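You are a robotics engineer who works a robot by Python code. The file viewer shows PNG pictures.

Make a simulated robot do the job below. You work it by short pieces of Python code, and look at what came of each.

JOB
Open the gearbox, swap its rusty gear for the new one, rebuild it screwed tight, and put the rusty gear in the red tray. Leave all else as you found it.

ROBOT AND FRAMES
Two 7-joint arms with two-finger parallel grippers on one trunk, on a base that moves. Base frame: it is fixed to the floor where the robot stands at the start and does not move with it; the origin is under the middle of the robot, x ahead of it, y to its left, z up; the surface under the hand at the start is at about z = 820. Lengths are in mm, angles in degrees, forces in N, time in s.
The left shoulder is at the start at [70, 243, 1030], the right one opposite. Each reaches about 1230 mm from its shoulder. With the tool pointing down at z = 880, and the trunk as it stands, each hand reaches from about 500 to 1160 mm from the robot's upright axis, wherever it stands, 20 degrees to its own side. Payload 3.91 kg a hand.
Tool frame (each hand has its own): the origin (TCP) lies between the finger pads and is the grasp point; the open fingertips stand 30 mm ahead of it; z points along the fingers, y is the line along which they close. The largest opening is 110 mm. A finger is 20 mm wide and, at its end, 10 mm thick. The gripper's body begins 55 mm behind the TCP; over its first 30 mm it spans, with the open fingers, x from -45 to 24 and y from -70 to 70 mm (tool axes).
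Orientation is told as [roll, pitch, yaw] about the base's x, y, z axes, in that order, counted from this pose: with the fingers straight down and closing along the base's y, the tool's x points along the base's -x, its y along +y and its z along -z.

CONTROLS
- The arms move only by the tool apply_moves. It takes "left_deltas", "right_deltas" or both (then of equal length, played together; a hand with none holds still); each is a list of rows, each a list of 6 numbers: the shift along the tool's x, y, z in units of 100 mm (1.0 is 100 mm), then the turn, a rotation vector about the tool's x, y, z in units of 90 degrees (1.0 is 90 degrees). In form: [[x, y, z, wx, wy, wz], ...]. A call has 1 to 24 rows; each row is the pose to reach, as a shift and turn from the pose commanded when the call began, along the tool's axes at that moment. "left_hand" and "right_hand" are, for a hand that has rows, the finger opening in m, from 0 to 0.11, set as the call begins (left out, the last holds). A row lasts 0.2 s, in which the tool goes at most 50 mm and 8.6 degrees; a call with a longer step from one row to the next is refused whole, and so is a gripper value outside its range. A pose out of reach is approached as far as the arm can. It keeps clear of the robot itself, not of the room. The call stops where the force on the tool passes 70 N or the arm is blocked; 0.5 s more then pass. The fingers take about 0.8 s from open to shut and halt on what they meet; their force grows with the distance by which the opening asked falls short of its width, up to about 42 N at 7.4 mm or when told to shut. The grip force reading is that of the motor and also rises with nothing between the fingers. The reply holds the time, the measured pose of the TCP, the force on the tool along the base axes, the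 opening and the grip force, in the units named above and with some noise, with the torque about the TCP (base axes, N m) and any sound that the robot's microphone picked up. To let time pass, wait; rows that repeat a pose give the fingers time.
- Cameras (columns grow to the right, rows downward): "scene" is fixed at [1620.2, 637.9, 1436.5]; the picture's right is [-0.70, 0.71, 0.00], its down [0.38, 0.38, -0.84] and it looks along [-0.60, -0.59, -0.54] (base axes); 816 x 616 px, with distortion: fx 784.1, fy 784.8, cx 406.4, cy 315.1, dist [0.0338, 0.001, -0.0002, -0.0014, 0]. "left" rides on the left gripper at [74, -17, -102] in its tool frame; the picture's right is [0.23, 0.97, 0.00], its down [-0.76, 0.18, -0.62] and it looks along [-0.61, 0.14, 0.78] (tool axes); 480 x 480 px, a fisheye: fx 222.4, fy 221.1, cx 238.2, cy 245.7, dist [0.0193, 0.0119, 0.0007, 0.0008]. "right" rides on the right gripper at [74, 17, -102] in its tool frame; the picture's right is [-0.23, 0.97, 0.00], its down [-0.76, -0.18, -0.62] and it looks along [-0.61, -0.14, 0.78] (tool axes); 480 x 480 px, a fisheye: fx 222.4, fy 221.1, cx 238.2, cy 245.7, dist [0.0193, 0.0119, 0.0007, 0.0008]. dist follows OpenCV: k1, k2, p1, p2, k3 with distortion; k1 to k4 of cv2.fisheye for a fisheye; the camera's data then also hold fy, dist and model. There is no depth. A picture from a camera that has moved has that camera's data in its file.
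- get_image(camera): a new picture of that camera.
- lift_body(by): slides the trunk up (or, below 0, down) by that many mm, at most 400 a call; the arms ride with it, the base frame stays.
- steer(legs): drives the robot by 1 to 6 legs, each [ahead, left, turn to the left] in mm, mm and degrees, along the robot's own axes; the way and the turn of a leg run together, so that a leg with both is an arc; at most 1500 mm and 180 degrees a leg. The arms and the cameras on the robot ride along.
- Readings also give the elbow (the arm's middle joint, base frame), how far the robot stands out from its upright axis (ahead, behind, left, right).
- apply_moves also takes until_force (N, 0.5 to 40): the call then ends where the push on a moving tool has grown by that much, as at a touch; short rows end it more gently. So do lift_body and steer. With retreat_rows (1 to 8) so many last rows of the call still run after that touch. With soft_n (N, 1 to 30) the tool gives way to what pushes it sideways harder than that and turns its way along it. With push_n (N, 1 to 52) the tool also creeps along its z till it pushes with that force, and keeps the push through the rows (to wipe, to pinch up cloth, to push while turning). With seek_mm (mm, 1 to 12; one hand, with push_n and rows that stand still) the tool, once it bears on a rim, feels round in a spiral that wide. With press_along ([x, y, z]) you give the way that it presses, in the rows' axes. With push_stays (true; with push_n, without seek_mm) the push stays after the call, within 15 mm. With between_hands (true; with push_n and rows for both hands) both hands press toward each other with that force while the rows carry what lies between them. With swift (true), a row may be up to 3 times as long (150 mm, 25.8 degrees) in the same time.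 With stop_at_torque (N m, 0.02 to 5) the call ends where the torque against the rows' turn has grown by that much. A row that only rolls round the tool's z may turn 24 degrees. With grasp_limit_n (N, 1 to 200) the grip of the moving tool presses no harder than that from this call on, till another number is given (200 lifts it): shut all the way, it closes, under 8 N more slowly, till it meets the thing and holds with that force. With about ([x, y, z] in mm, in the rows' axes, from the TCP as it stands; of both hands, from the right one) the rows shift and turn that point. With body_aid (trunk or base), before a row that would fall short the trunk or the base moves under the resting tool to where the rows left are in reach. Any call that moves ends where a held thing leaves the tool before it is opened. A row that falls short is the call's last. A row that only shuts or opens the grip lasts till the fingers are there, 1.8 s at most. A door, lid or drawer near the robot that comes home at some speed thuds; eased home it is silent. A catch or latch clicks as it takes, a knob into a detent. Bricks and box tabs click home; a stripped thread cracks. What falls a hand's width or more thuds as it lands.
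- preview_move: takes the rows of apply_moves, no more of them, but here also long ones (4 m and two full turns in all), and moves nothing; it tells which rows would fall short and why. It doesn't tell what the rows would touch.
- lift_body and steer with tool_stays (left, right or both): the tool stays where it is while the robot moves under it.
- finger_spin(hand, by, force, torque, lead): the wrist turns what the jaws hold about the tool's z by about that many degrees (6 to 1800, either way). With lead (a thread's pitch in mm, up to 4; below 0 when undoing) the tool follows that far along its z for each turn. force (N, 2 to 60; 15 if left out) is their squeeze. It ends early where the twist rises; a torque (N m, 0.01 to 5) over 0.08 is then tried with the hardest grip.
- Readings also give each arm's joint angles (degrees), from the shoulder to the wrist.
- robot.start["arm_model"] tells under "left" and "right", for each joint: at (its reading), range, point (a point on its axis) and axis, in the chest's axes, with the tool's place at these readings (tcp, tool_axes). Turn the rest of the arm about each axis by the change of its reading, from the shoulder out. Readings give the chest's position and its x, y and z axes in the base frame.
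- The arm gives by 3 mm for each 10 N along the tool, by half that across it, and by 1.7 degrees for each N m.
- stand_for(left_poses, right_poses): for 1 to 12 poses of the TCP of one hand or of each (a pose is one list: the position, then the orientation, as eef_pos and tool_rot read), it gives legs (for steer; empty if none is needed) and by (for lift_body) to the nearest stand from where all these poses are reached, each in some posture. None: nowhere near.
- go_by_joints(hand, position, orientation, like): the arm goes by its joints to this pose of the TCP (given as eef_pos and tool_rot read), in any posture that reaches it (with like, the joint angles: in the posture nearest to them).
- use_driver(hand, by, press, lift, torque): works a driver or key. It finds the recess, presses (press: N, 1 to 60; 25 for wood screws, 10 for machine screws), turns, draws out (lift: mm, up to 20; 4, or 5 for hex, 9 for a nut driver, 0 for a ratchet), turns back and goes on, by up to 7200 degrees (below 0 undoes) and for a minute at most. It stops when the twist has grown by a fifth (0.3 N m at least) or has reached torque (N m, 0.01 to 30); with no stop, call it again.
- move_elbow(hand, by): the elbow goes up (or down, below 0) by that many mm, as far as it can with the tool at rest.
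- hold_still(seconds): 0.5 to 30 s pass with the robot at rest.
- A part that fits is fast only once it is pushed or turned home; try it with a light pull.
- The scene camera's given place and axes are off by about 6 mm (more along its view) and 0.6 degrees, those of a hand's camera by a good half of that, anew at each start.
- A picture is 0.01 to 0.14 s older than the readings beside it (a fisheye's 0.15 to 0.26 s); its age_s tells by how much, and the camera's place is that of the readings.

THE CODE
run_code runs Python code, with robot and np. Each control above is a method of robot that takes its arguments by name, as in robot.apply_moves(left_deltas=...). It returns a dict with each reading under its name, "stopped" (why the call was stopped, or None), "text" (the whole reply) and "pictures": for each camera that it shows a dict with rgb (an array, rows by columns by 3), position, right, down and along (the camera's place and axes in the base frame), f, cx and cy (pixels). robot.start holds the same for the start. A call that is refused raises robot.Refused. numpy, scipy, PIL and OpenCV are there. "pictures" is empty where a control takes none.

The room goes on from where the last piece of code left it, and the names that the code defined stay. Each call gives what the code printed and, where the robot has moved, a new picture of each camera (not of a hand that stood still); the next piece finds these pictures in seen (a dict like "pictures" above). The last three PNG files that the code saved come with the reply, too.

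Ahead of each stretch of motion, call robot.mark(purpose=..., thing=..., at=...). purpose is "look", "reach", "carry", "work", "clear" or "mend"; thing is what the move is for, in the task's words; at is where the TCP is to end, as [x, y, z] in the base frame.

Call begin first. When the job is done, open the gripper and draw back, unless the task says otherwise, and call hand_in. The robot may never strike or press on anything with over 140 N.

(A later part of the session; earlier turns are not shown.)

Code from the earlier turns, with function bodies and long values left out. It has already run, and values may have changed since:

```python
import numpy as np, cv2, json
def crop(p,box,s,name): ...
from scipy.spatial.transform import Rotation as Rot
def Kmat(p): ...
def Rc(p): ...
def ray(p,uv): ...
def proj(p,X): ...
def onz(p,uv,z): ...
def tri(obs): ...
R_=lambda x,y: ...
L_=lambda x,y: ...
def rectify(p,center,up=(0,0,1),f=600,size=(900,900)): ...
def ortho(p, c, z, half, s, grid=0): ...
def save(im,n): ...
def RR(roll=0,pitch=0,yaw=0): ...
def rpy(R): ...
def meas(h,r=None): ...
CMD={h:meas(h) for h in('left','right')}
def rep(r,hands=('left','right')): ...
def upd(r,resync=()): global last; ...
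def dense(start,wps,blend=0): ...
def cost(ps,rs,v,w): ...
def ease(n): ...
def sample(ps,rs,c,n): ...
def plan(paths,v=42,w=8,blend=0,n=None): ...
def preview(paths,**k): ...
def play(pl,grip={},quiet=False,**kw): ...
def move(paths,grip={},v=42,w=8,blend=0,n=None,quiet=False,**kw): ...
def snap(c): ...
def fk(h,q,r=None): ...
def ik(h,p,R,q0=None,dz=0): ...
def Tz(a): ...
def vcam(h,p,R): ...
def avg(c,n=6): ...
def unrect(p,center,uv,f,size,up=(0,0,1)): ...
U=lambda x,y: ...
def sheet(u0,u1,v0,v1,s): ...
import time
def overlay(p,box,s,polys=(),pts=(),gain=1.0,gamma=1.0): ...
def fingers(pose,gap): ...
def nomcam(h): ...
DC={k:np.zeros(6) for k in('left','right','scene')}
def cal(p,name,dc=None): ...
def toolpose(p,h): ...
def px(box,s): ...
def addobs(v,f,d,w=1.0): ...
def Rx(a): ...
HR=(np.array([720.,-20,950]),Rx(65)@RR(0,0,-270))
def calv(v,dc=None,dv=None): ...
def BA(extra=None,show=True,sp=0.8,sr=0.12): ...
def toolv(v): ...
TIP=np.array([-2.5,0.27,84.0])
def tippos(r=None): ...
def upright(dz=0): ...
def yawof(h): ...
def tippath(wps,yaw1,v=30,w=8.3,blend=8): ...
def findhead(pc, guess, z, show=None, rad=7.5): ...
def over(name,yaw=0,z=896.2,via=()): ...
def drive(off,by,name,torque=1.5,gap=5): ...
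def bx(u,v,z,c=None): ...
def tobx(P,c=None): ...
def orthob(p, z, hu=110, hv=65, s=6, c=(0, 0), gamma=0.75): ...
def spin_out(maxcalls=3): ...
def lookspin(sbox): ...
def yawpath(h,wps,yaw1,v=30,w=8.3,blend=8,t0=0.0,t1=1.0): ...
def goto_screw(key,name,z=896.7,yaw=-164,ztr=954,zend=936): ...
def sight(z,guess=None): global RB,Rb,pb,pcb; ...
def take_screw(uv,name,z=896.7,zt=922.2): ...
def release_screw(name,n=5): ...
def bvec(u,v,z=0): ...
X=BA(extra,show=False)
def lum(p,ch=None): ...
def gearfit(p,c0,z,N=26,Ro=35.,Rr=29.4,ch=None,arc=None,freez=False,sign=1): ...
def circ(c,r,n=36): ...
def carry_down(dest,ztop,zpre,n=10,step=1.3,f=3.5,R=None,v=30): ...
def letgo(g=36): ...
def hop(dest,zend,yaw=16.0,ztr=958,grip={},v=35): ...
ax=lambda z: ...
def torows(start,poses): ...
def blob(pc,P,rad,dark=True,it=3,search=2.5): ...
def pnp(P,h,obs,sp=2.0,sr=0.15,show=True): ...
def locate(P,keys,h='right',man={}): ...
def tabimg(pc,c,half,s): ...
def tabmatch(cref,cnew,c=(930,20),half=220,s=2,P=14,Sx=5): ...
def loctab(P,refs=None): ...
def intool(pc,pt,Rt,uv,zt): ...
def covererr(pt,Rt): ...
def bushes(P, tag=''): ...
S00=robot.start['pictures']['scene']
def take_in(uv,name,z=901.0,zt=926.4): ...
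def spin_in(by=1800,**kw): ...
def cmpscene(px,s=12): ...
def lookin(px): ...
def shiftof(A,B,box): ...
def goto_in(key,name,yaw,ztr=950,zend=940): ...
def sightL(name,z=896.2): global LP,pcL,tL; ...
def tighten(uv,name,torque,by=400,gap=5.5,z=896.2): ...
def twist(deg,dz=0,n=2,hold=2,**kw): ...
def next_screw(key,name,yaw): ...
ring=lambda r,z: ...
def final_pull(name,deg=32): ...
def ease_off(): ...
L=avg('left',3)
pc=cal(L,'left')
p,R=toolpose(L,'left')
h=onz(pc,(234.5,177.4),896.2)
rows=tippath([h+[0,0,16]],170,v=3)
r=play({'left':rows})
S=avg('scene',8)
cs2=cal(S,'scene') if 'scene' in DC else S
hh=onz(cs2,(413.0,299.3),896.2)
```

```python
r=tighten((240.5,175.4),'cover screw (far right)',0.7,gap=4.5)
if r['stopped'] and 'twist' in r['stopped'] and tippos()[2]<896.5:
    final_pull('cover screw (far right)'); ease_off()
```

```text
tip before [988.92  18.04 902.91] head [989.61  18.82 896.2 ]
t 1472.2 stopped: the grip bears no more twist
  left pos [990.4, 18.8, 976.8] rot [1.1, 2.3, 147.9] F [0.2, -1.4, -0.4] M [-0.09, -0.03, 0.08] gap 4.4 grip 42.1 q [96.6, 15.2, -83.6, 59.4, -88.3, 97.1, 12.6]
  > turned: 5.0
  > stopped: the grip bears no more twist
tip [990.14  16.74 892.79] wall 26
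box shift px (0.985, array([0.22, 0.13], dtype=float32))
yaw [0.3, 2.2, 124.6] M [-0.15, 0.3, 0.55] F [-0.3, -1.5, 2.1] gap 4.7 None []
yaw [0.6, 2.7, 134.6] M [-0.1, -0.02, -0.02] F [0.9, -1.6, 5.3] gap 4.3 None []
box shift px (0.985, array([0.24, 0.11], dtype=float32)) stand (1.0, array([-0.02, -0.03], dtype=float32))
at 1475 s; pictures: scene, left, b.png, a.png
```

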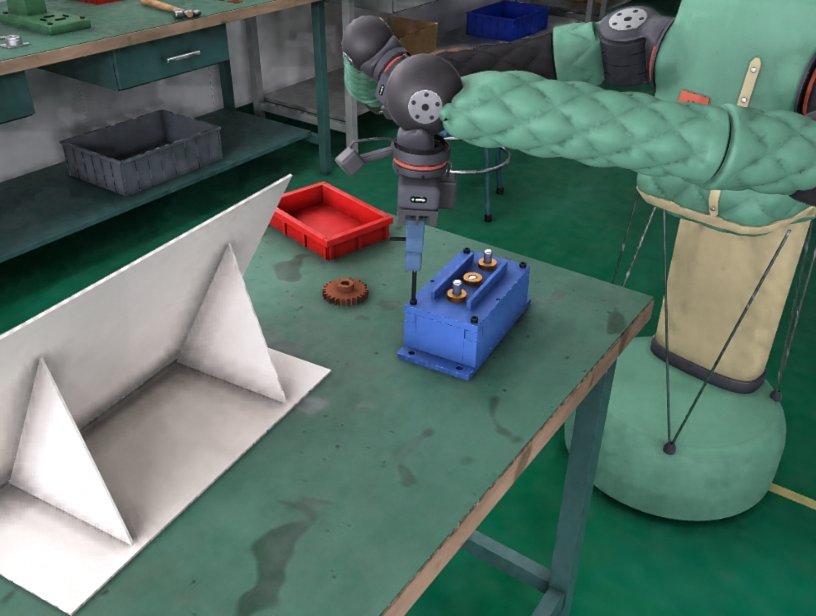

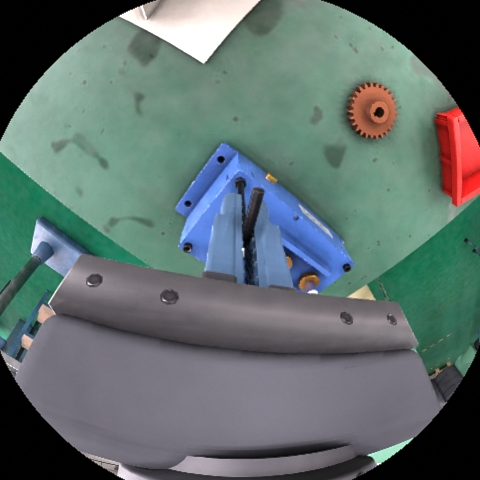

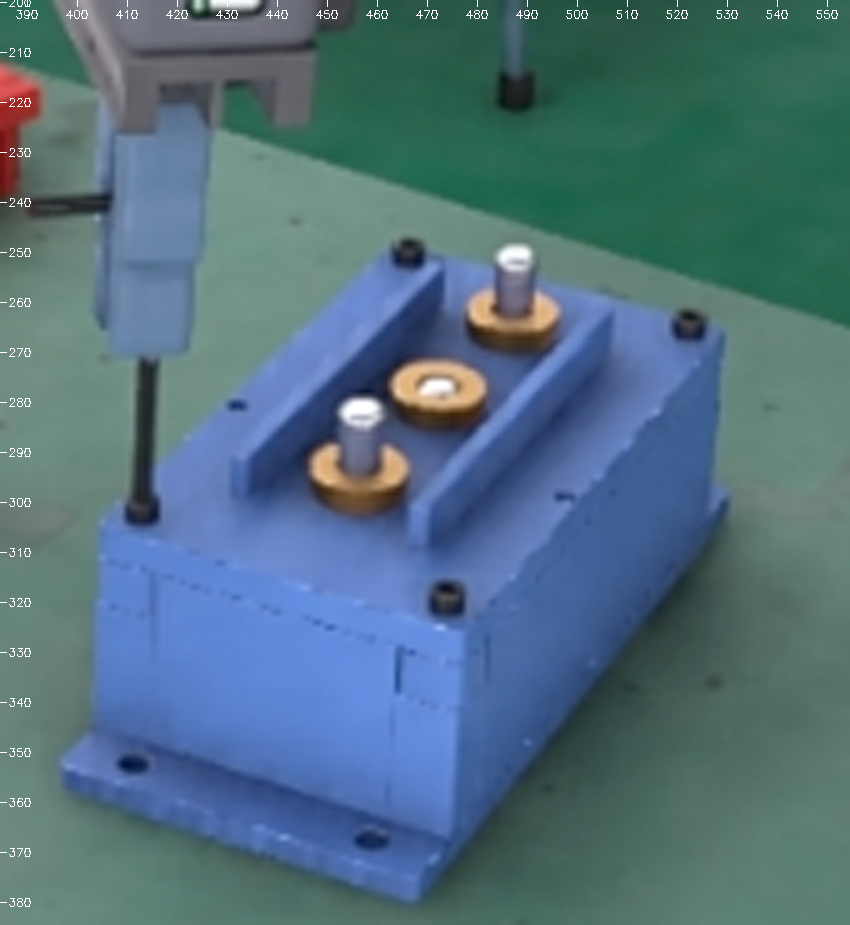

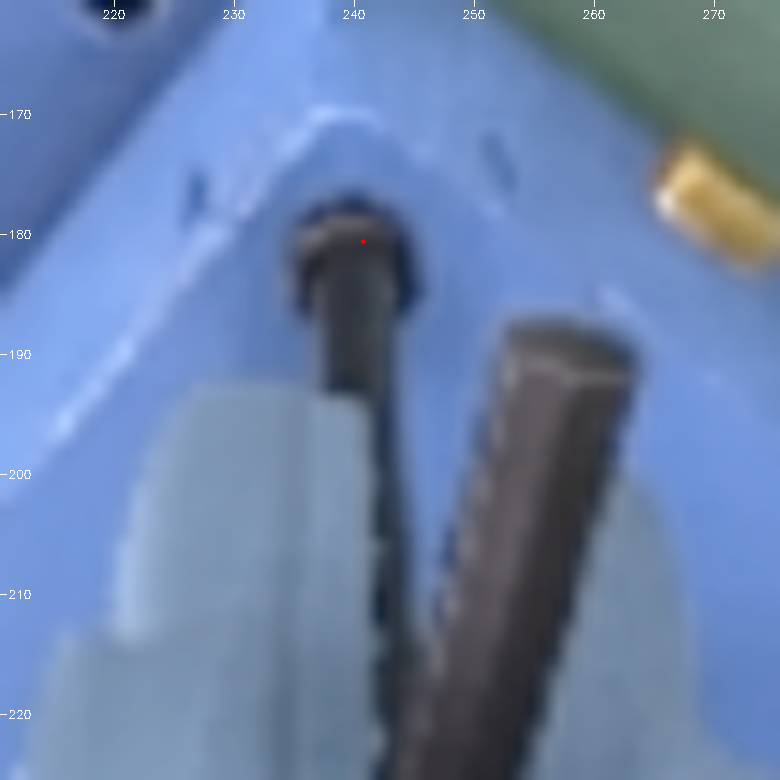

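```python
def next_screw(key,yaw,zs=17):
    p,R=CMD['left']; t0=p+R@TIP; S_=X[key]
    up=[(p-R[:,2]*d,R) for d in (3,9)]
    CMD['left']=up[-1]
    rows=tippath([(t0[0],t0[1],932),(S_[0],S_[1],932),(S_[0],S_[1],896.2+zs)],yaw,blend=10,v=24)
    CMD['left']=(p,R); rows=up+rows; print(len(rows),'rows')
    robot.mark(purpose='carry',thing='hex key',at=list(map(float,rows[-1][0])))
    r=play({'left':rows})
    return sightL(key)
def scenecheck(px):
    S=avg('scene',8); cs2=cal(S,'scene') if 'scene' in DC else S
    hh=onz(cs2,px,896.2); a,b=int(px[0]),int(px[1])
    save(overlay(cs2,(a-18,b-30,a+18,b+10),22,polys=[[hh,hh+[0,0,45]]],gamma=0.7),'b.png')
next_screw('sFL',185); scenecheck((473.8,317.4))
```

```text
10 rows
t 1477.9 stopped: None
  left pos [965.3, 101.8, 998.8] rot [-0.3, -0.1, -175.1] F [0.3, 0.7, -1.3] M [-0.01, 0.03, 0.0] gap 4.4 grip 42.2 q [98.1, 22.9, -84.1, 66.3, -87.2, 101.0, 49.0]
  > left joints allow a turn about the tool's z of: [220.0, -120.0]
head [961.73 103.6  896.2 ] uv [241.03 173.64] model [964.01 101.58 895.9 ] tip [962.15 104.02 915.12] offset [ -0.42  -0.42 -18.92]
at 1478 s; pictures: scene, left, a.png, b.png
```

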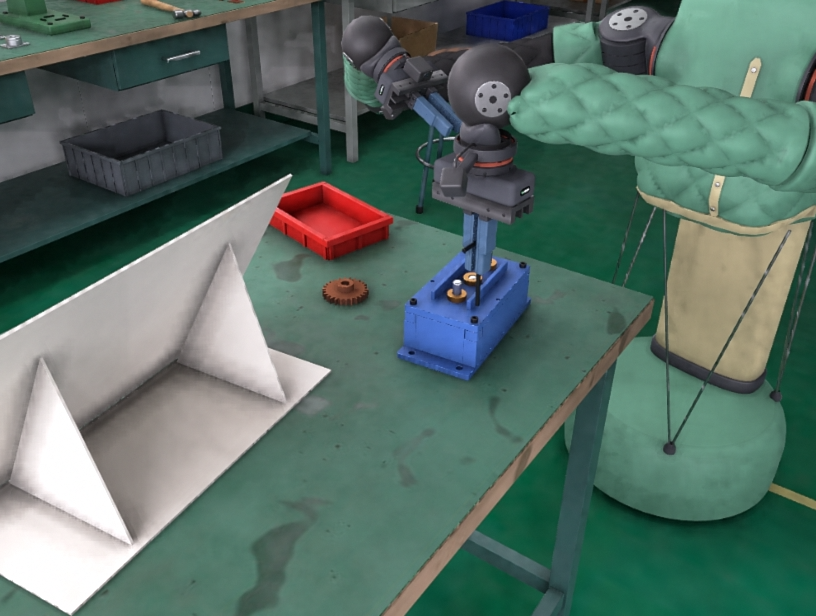

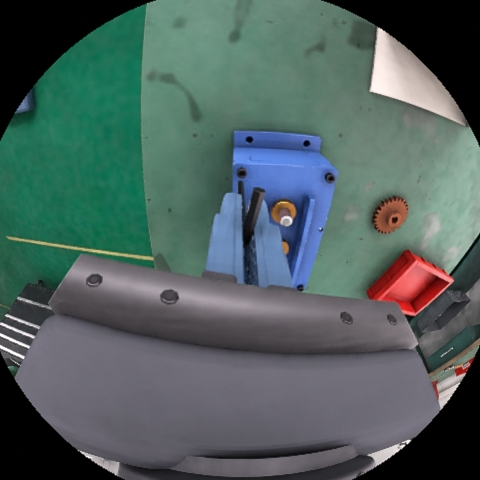

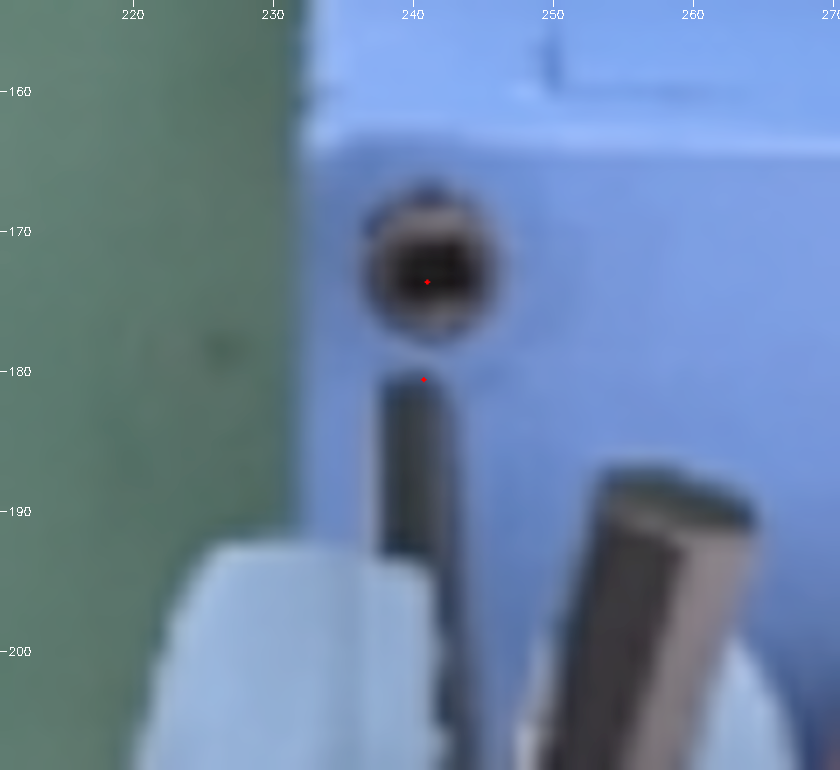

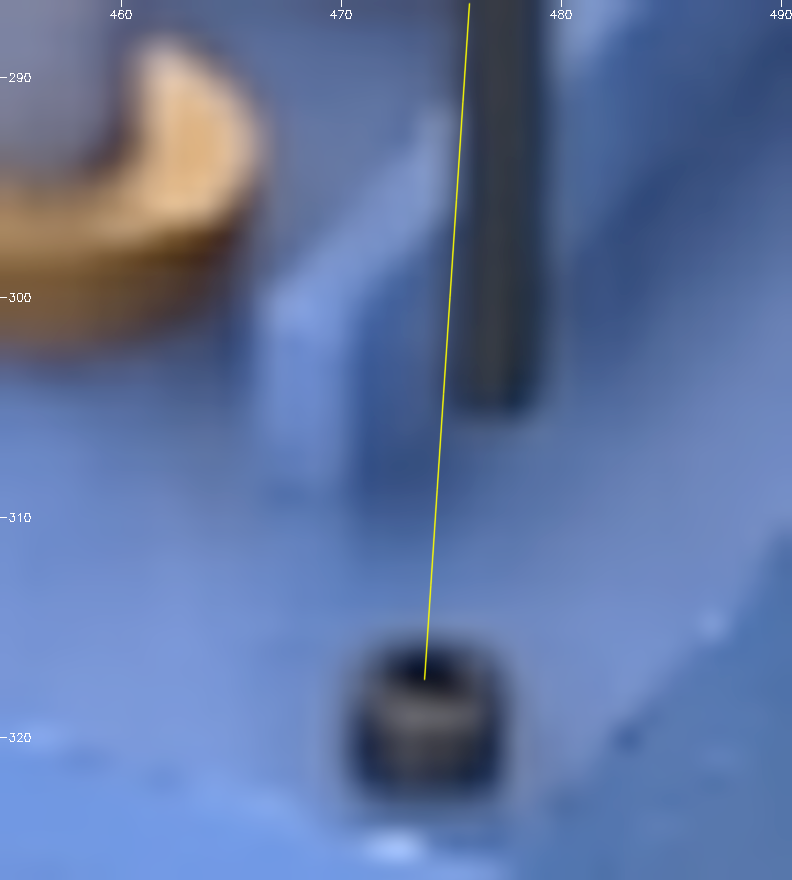

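```python
S=avg('scene',8); cs2=cal(S,'scene') if 'scene' in DC else S
LP=avg('left',8); pcL=cal(LP,'left'); p,R=toolpose(LP,'left')
H,e1=tri([(pcL,(241.3,173.1)),(cs2,(473.8,317.4))]); T,e2=tri([(pcL,(240.35,181.9)),(cs2,(477.0,304.4))])
print(H,e1,T,e2,'off',H-T,'tip in tool',R.T@(T-p))
save(overlay(pcL,(215,155,275,215),14,gamma=0.7),'a.png')
save(overlay(cs2,(455,235,500,330),10,polys=[[p+R@[-2.5,0,-7],p+R@[-2.5,0,84]]],gamma=0.7),'b.png')
```

```text
[963.67 102.84 897.4 ] [1.23 1.23] [961.6  103.85 916.11] [0.41 0.41] off [  2.08  -1.   -18.71] tip in tool [-3.07  0.39 83.02]
at 1478 s; pictures: a.png, b.png
```

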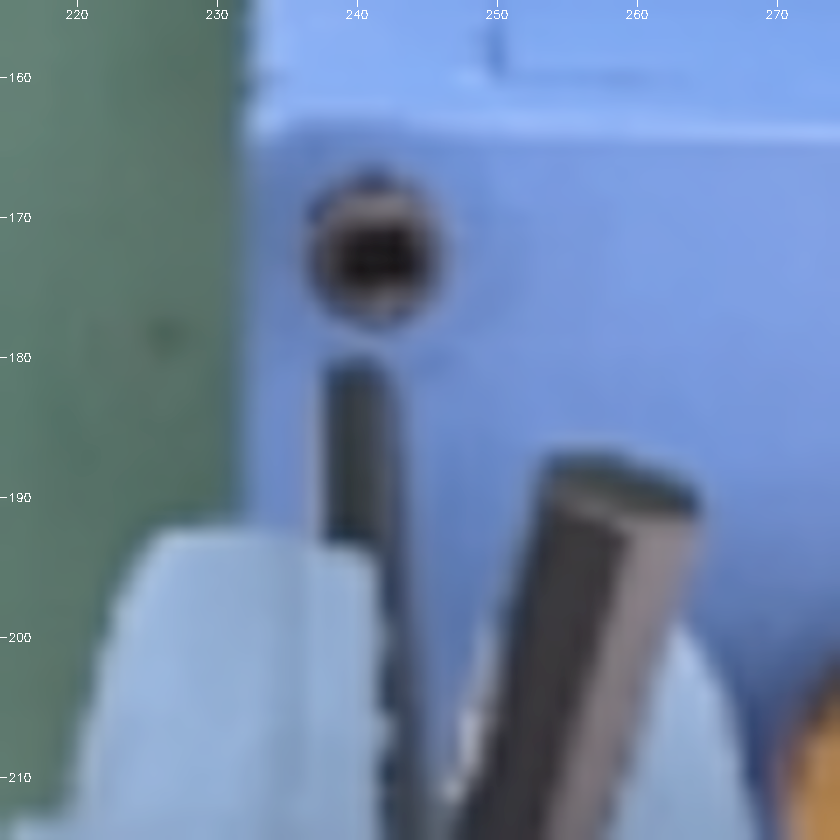

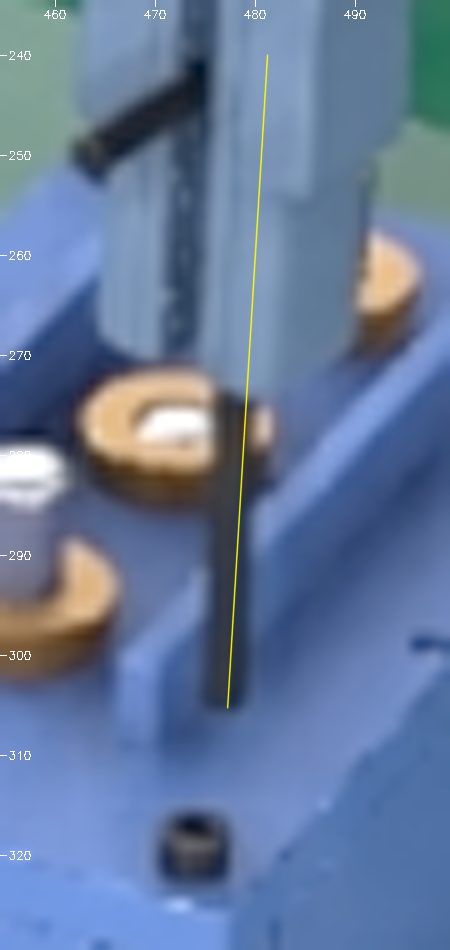

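```python
TIP=np.array([-3.6,0.1,83.8])
def tighten2(off,name,torque=0.7,by=400,gap=4.5):
    p,R=toolpose(LP,'left'); CMD['left']=(p,R); h=p+R@TIP+off; Rn=RR(0,0,rpy(R)[2]); tgt=h+[0,0,gap]-Rn@TIP
    robot.mark(purpose='work',thing=name,at=list(map(float,tgt-[0,0,gap+3])))
    move({'left':[(tgt,Rn)]},v=8,quiet=True); print('tip before',tippos(),'head',h)
    L=avg('left',3); save(overlay(cal(L,'left'),(220,160,265,205),14,gamma=0.7),'c.png')
    t=time.time(); r=upd(robot.use_driver(hand='left',by=by,press=10,lift=5,torque=torque),resync=['left']); rep(r,['left']); print('tip',tippos(),'wall',round(time.time()-t))
    if r['stopped'] and 'twist' in r['stopped'] and tippos()[2]<896.5:
        final_pull(name); ease_off()
    else:
        L=avg('left',3); save(overlay(cal(L,'left'),(210,160,275,225),12,gamma=0.7),'a.png')
    return r
r=tighten2(np.array([2.3,-1.2,-18.7]),'cover screw (far left)')
```

```text
tip before [964.43 101.17 900.99] head [963.34 102.89 896.63]
t 1498.1 stopped: the grip bears no more twist
  left pos [963.1, 99.5, 976.5] rot [-0.9, 1.1, 93.9] F [-0.4, -0.5, 1.5] M [-0.04, 0.02, 0.03] gap 4.5 grip 42.0 q [96.2, 23.9, -83.2, 68.6, -88.4, 98.8, -40.9]
  > turned: 65.0
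  > stopped: the grip bears no more twist
tip [964.18 101.57 892.66] wall 41
yaw [-0.5, 1.3, 71.7] M [-0.13, 0.09, 0.32] F [1.4, 1.2, 0.9] gap 4.7 stopped in row 5 (left hand): the torque grew by the amount asked; the commanded pose is now the measured one []
yaw [-0.8, 1.2, 68.2] M [-0.12, 0.24, 0.48] F [1.9, 1.1, -0.8] gap 5.0 None []
yaw [-0.1, 1.1, 64.1] M [-0.02, 0.34, 0.58] F [2.0, 2.8, -0.2] gap 5.4 None []
yaw [-0.7, 0.5, 74.4] M [0.13, -0.12, 0.05] F [1.4, 1.2, -1.4] gap 4.4 None []
box shift px (0.985, array([-0.01,  0.15], dtype=float32)) stand (1.0, array([-0.01, -0.  ], dtype=float32))
at 1503 s; pictures: scene, left, c.png, a.png
```

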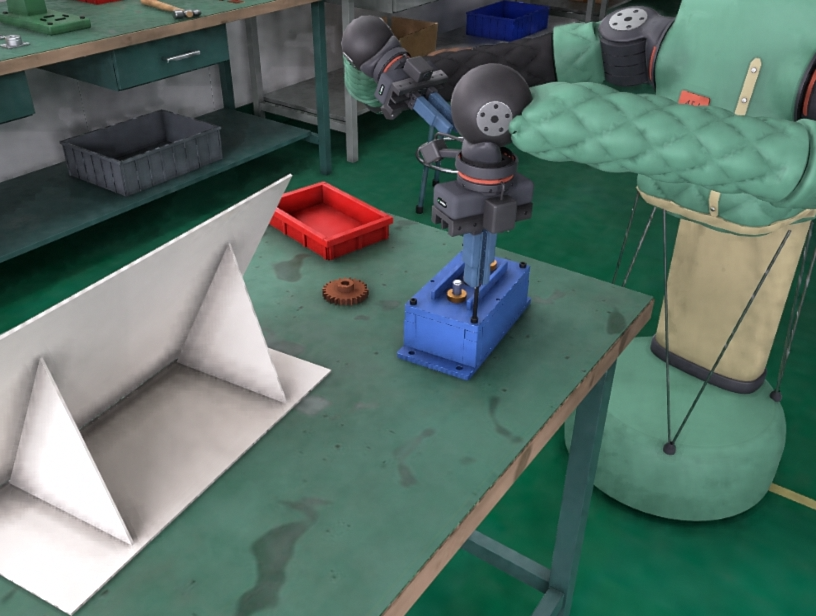

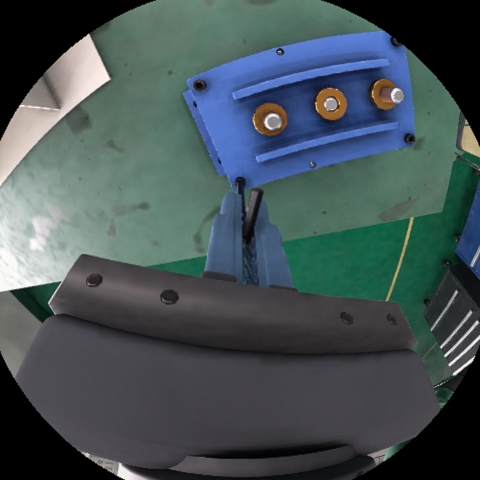

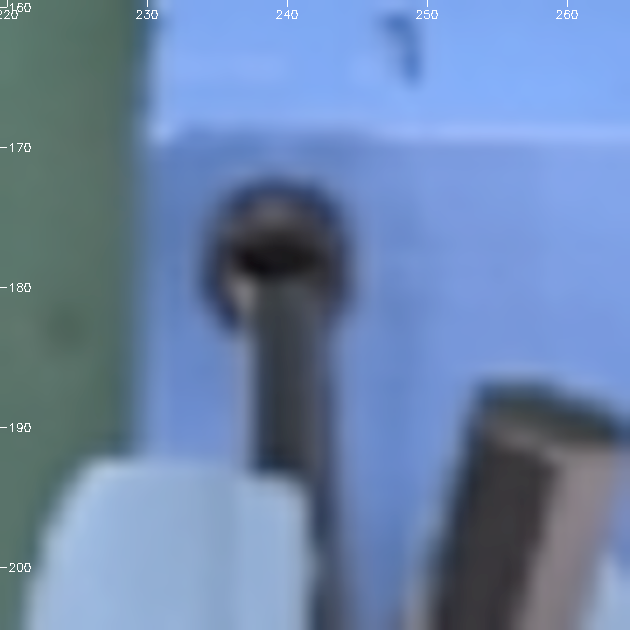

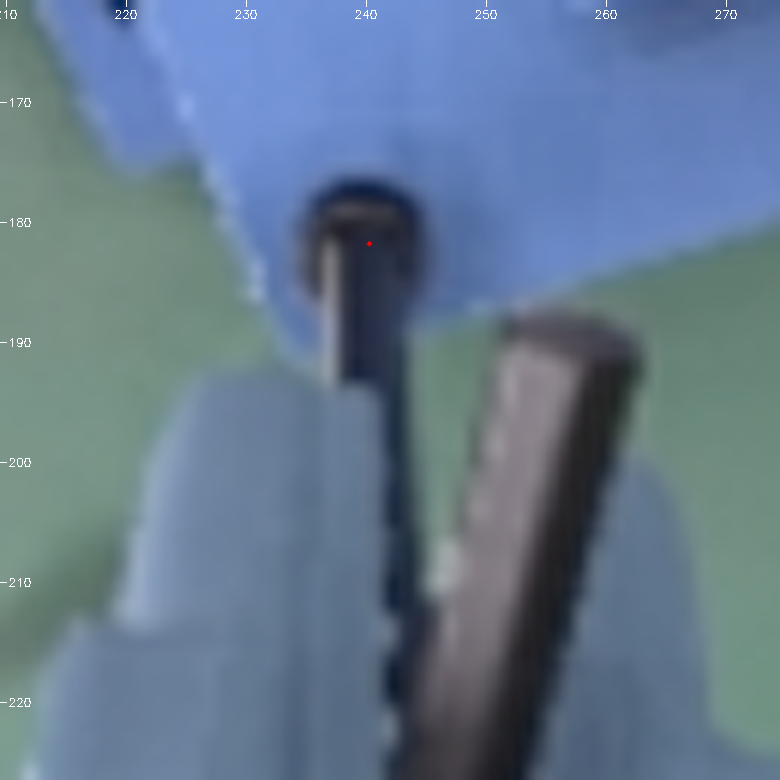

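```python
next_screw('sNR',180); scenecheck((466.6,248.6))
```

```text
16 rows
t 1506.6 stopped: None
  left pos [833.1, -27.6, 996.1] rot [0.0, 0.3, 179.4] F [-0.6, 0.3, 0.8] M [-0.01, 0.01, 0.02] gap 4.4 grip 41.8 q [98.2, 21.3, -83.3, 85.5, -83.7, 99.8, 64.5]
  > left joints allow a turn about the tool's z of: [230.0, -110.0]
head [828.49 -28.51 896.2 ] uv [241.92 176.81] model [831.04 -28.69 896.15] tip [829.28 -26.72 911.35] offset [ -0.79  -1.79 -15.15]
at 1507 s; pictures: scene, left, a.png, b.png
```

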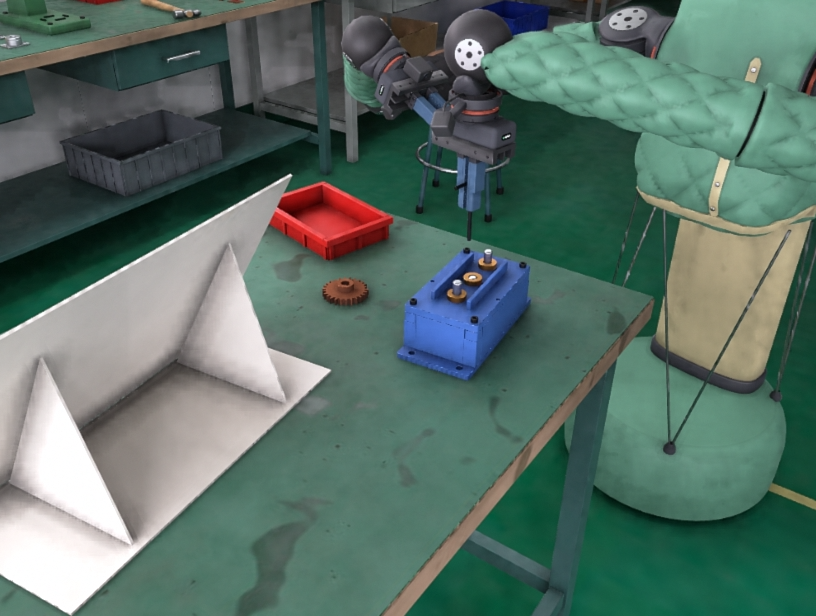

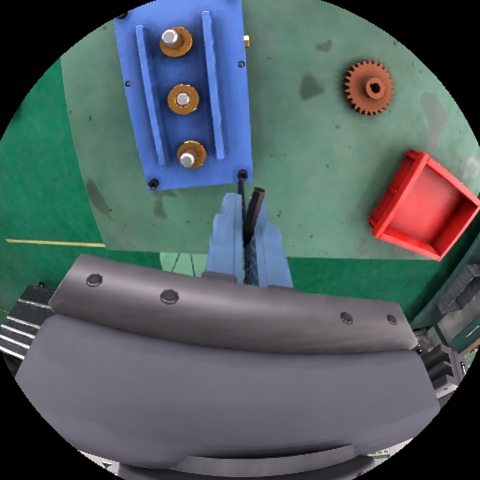

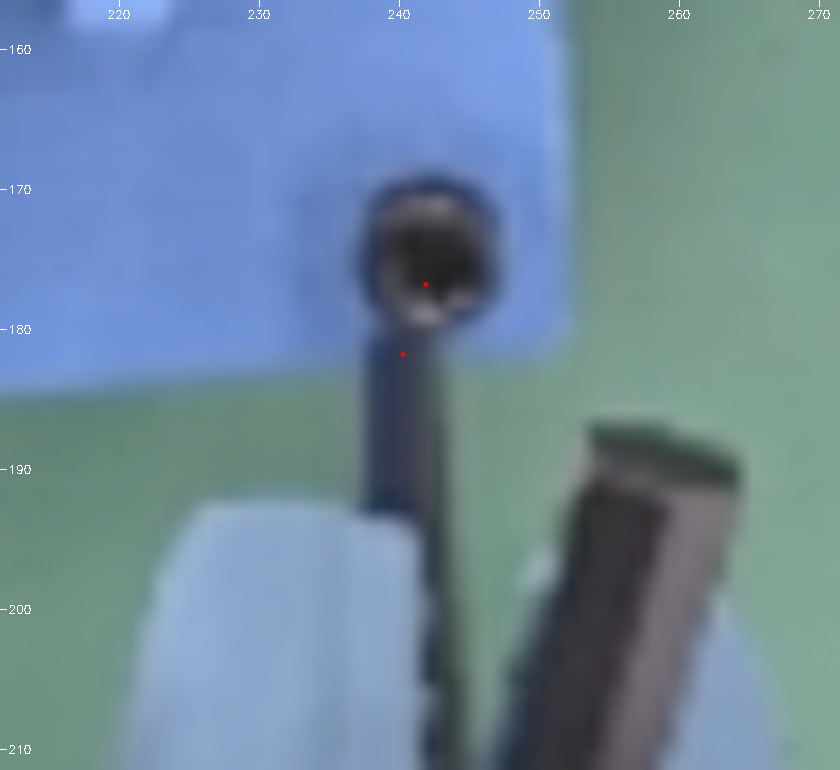

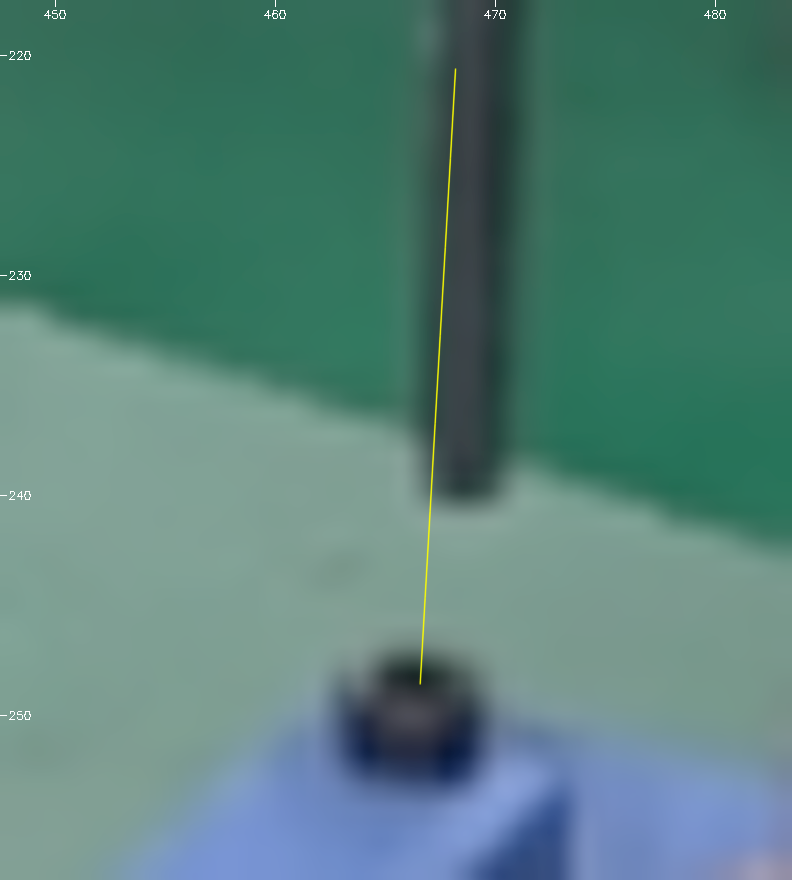

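```python
S=avg('scene',4); cs2=cal(S,'scene') if 'scene' in DC else S
H,e1=tri([(pcL,(242.4,175.0)),(cs2,(466.3,248.6))]); T,e2=tri([(pcL,(240.2,181.9)),(cs2,(468.4,239.7))])
print(H,e1,T,e2,'off',H-T)
off=H-T
assert np.linalg.norm(off[:2])<4 and 12<-off[2]<19
r=tighten2(off,'cover screw (near right)')
```

```text
[830.88 -28.87 896.51] [0.54 0.54] [829.57 -27.01 911.27] [0.52 0.52] off [  1.32  -1.86 -14.76]
tip before [832.44 -29.86 900.08] head [830.6  -28.58 896.59]
t 1526.5 stopped: the grip bears no more twist
  left pos [831.6, -31.5, 977.4] rot [0.6, 2.3, 92.2] F [-0.2, -0.7, 2.0] M [-0.02, 0.02, 0.05] gap 4.4 grip 42.0 q [94.9, 21.7, -80.6, 86.1, -85.1, 99.4, -22.4]
  > turned: 33.0
  > stopped: the grip bears no more twist
tip [830.61 -31.3  893.53] wall 38
yaw [0.1, 2.4, 68.7] M [-0.02, 0.42, 0.55] F [0.1, -0.9, 3.1] gap 5.0 None []
yaw [-0.2, 2.3, 78.8] M [-0.02, -0.04, -0.05] F [0.7, -0.9, 6.2] gap 4.2 None []
box shift px (0.989, array([-0.03,  0.07], dtype=float32)) stand (1.0, array([-0.01, -0.01], dtype=float32))
at 1530 s; pictures: scene, left, c.png, a.png
```

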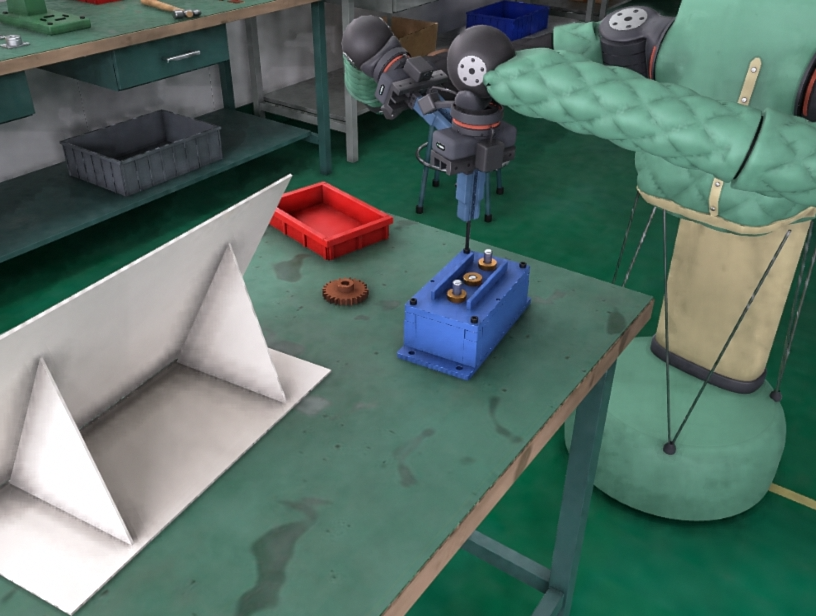

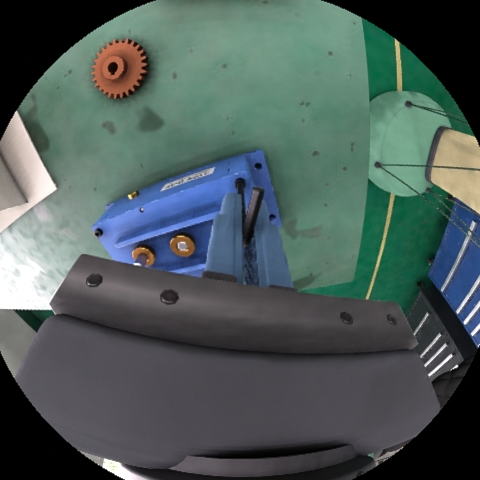

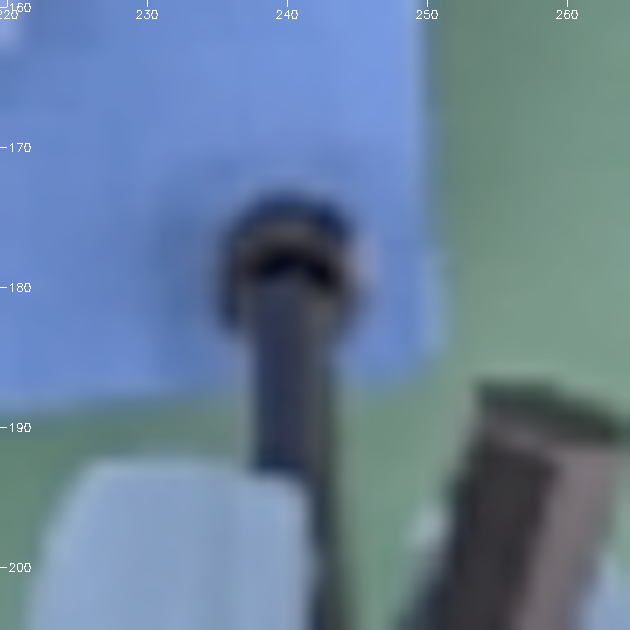

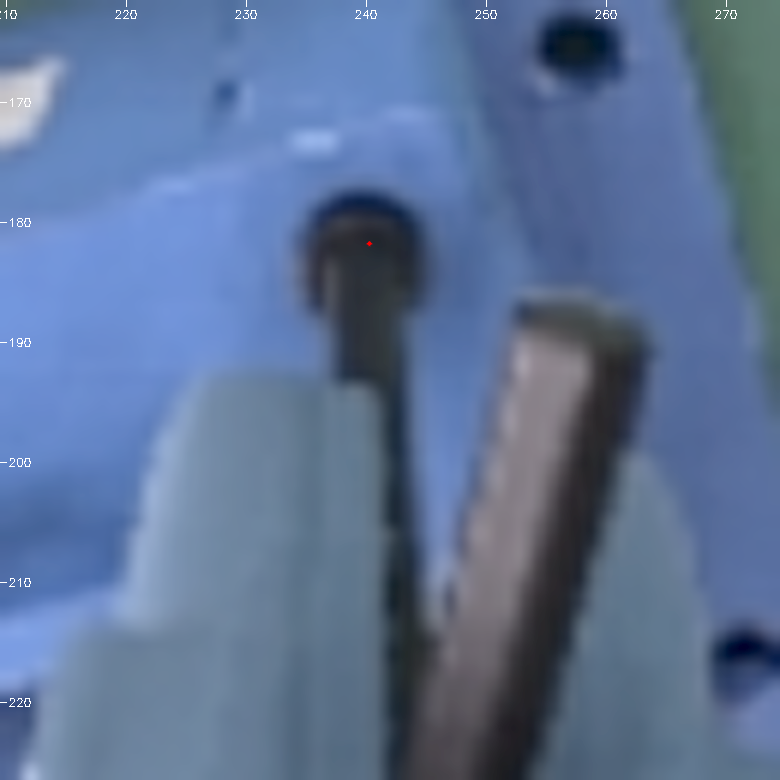

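```python
TIP=np.array([-3.9,0.1,83.7]); KAX=np.array([-np.sin(np.radians(1.8)),0,np.cos(np.radians(1.8))])
Rh=RR(-25,0,0); print(np.round(Rh,2))
RL=Rh@Rot.from_rotvec([0,np.radians(1.8),0]).as_matrix(); print('key axis',RL@KAX,'right x',HR[1][:,0])
kp=HR[0]+HR[1]@[0,0,26.3]; HL2=(kp-RL@(TIP-23.8*KAX),RL); print(HL2[0])
p,R=CMD['left']
pL=plan({'left':[(p-R[:,2]*24,R),HL2]},26,8,10,None)['left']; print(len(pL))
PRE=(HR[0]-40*HR[1][:,2],HR[1])
pR=plan({'right':[PRE]},26,8,0,len(pL)-3)['right']; pR=[CMD['right']]*3+pR; print(len(pR))
print([np.round(q[0]+q[1]@TIP).tolist() for q in pL])
print(robot.preview_move(left_deltas=torows(CMD['left'],pL),right_deltas=torows(CMD['right'],pR))['text'])
```

```text
[[-1.    0.    0.  ]
 [ 0.    0.91 -0.42]
 [ 0.   -0.42 -0.91]]
key axis [-0.   -0.42 -0.91] right x [ 0.   -0.42 -0.91]
[718.73  29.09 993.29]
13
13
[[831.0, -31.0, 906.0], [825.0, -28.0, 916.0], [817.0, -26.0, 916.0], [808.0, -24.0, 915.0], [799.0, -22.0, 915.0], [789.0, -20.0, 915.0], [779.0, -18.0, 915.0], [769.0, -16.0, 915.0], [758.0, -14.0, 916.0], [747.0, -12.0, 916.0], [735.0, -9.0, 917.0], [725.0, -7.0, 917.0], [720.0, -6.0, 917.0]]
every row is in reach
at 1530 s; pictures: scene
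```

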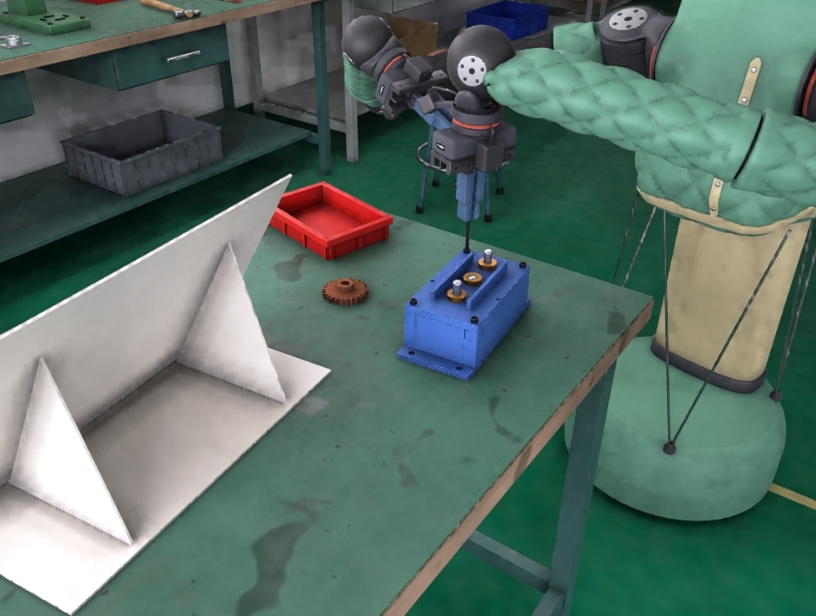

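```python
PRE=(HR[0]-25*HR[1][:,2],HR[1])
pR=plan({'right':[PRE]},26,8,0,len(pL)-3)['right']; pR=[CMD['right']]*3+pR
robot.mark(purpose='carry',thing='hex key',at=list(map(float,HL2[0])))
r=play({'left':pL,'right':pR},grip={'right':30})
RP=avg('right',4); cr=cal(RP,'right'); prr,Rr=toolpose(RP,'right'); LP=avg('left',4); pll,Rl=toolpose(LP,'left')
tip=pll+Rl@TIP; kpt=pll+Rl@(TIP-23.8*KAX); print('key point in right tool',Rr.T@(kpt-prr),'tip',Rr.T@(tip-prr))
save(overlay(cr,(190,140,280,260),8,polys=[[tip,pll+Rl@(TIP-55*KAX)]],gamma=0.7),'a.png')
S=avg('scene',4); cs2=cal(S,'scene') if 'scene' in DC else S
save(overlay(cs2,(470,110,590,240),7,polys=[[tip,pll+Rl@(TIP-55*KAX)],[prr+Rr@[0,0,30],prr+Rr@[0,0,51.3]]],gamma=0.7),'b.png')
```

```text
t 1533.5 stopped: None
  left pos [718.2, 30.8, 991.8] rot [-24.9, 1.7, -0.9] F [-0.4, 0.4, -0.9] M [-0.01, 0.04, 0.03] gap 4.2 grip 41.8 q [84.3, 36.7, -66.3, 107.9, -78.7, 87.5, -108.7]
  right pos [721.1, -44.2, 960.7] rot [0.2, -64.8, 89.7] F [0.1, 0.6, -0.3] M [0.02, -0.01, 0.02] gap 30.0 grip 0.0 q [65.7, 45.1, -56.0, 112.4, -67.3, 54.4, 145.3]
  > left joints allow a turn about the tool's z of: [60.0, -290.0]
  > right joints allow a turn about the tool's z of: [30.0, -320.0]
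key point in right tool [ 1.51  0.9  51.82] tip [25.31  0.88 51.89]
at 1534 s; pictures: scene, right, left, a.png, b.png
```

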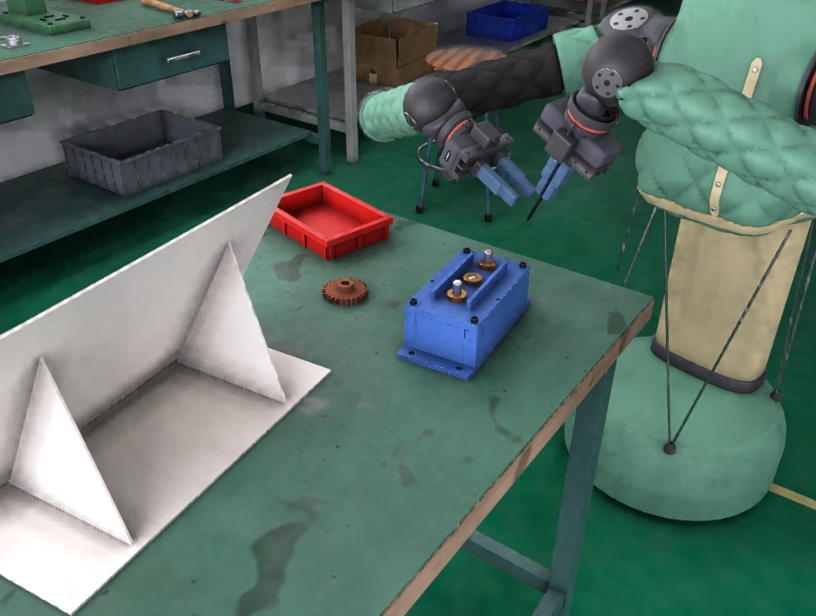

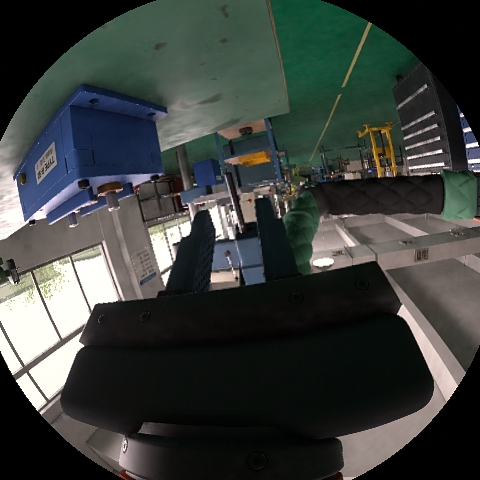

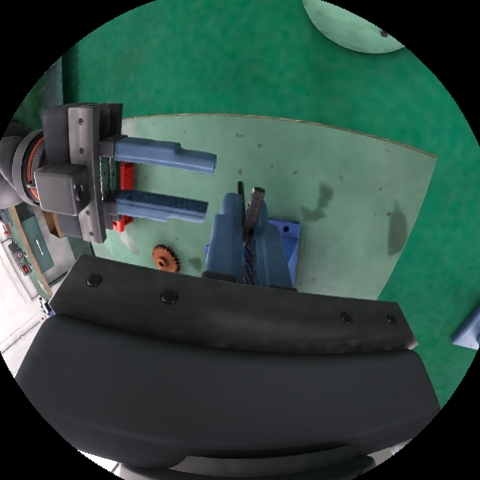

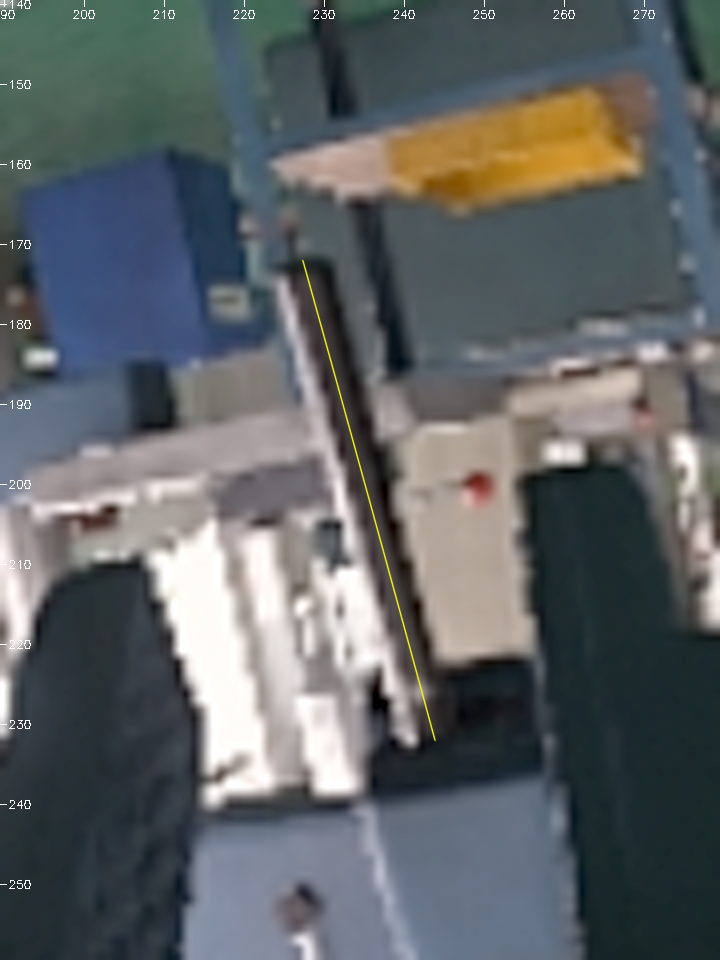

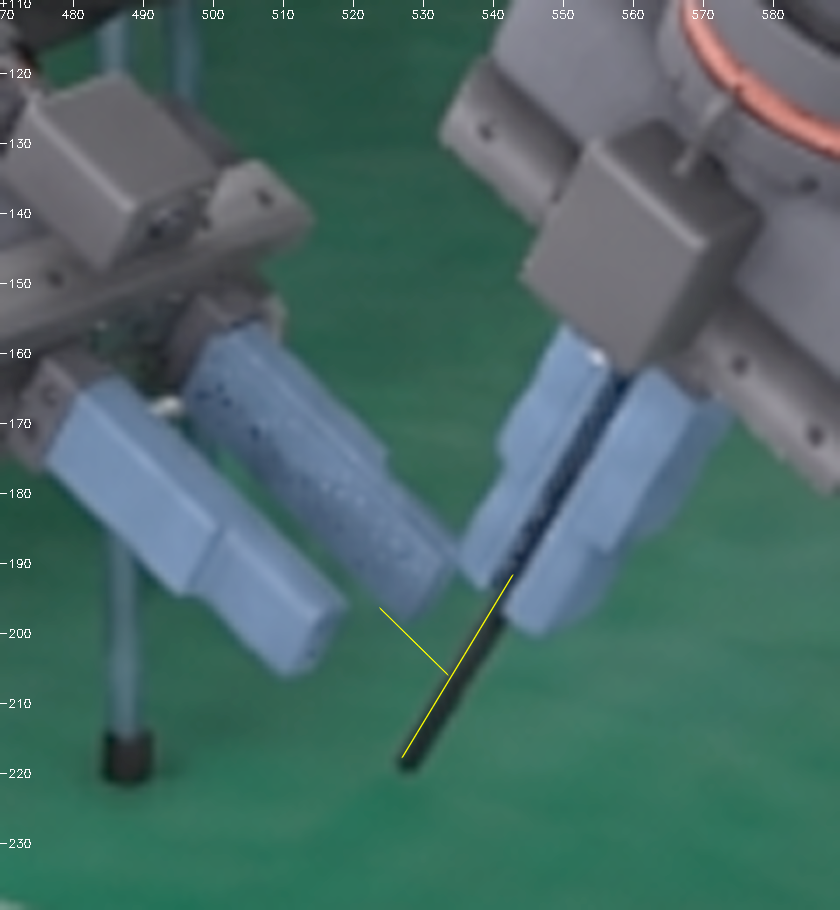

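```python
p0,Ra=CMD['right']
tgt=p0+Ra@[1.3,0.6,26.0]
robot.mark(purpose='reach',thing='hex key',at=list(map(float,tgt)))
r=move({'right':[(tgt,Ra)]},v=12)
LP=avg('left',4); cl=cal(LP,'left'); pll,Rl=toolpose(LP,'left'); RP=avg('right',4); prr,Rr=toolpose(RP,'right')
kpt=pll+Rl@(TIP-23.8*KAX); print('key point in right tool',Rr.T@(kpt-prr))
polys=[[prr+Rr@[x,s*y,30] for x,y in((-10,15),(10,15),(10,25),(-10,25),(-10,15))] for s in(1,-1)]
save(overlay(cl,(190,135,280,235),9,polys=polys+[[pll+Rl@TIP,pll+Rl@(TIP-55*KAX)]],gamma=0.7),'a.png')
```

```text
t 1534.4 stopped: None
  right pos [720.2, -20.4, 952.1] rot [0.3, -64.7, 89.6] F [0.2, 0.0, 0.3] M [0.01, -0.01, -0.04] gap 30.0 grip 0.1 q [65.8, 43.3, -57.4, 112.4, -69.4, 53.0, 146.6]
  > right joints allow a turn about the tool's z of: [30.0, -320.0]
key point in right tool [ 0.3  -1.1  26.19]
at 1534 s; pictures: scene, right, a.png
```

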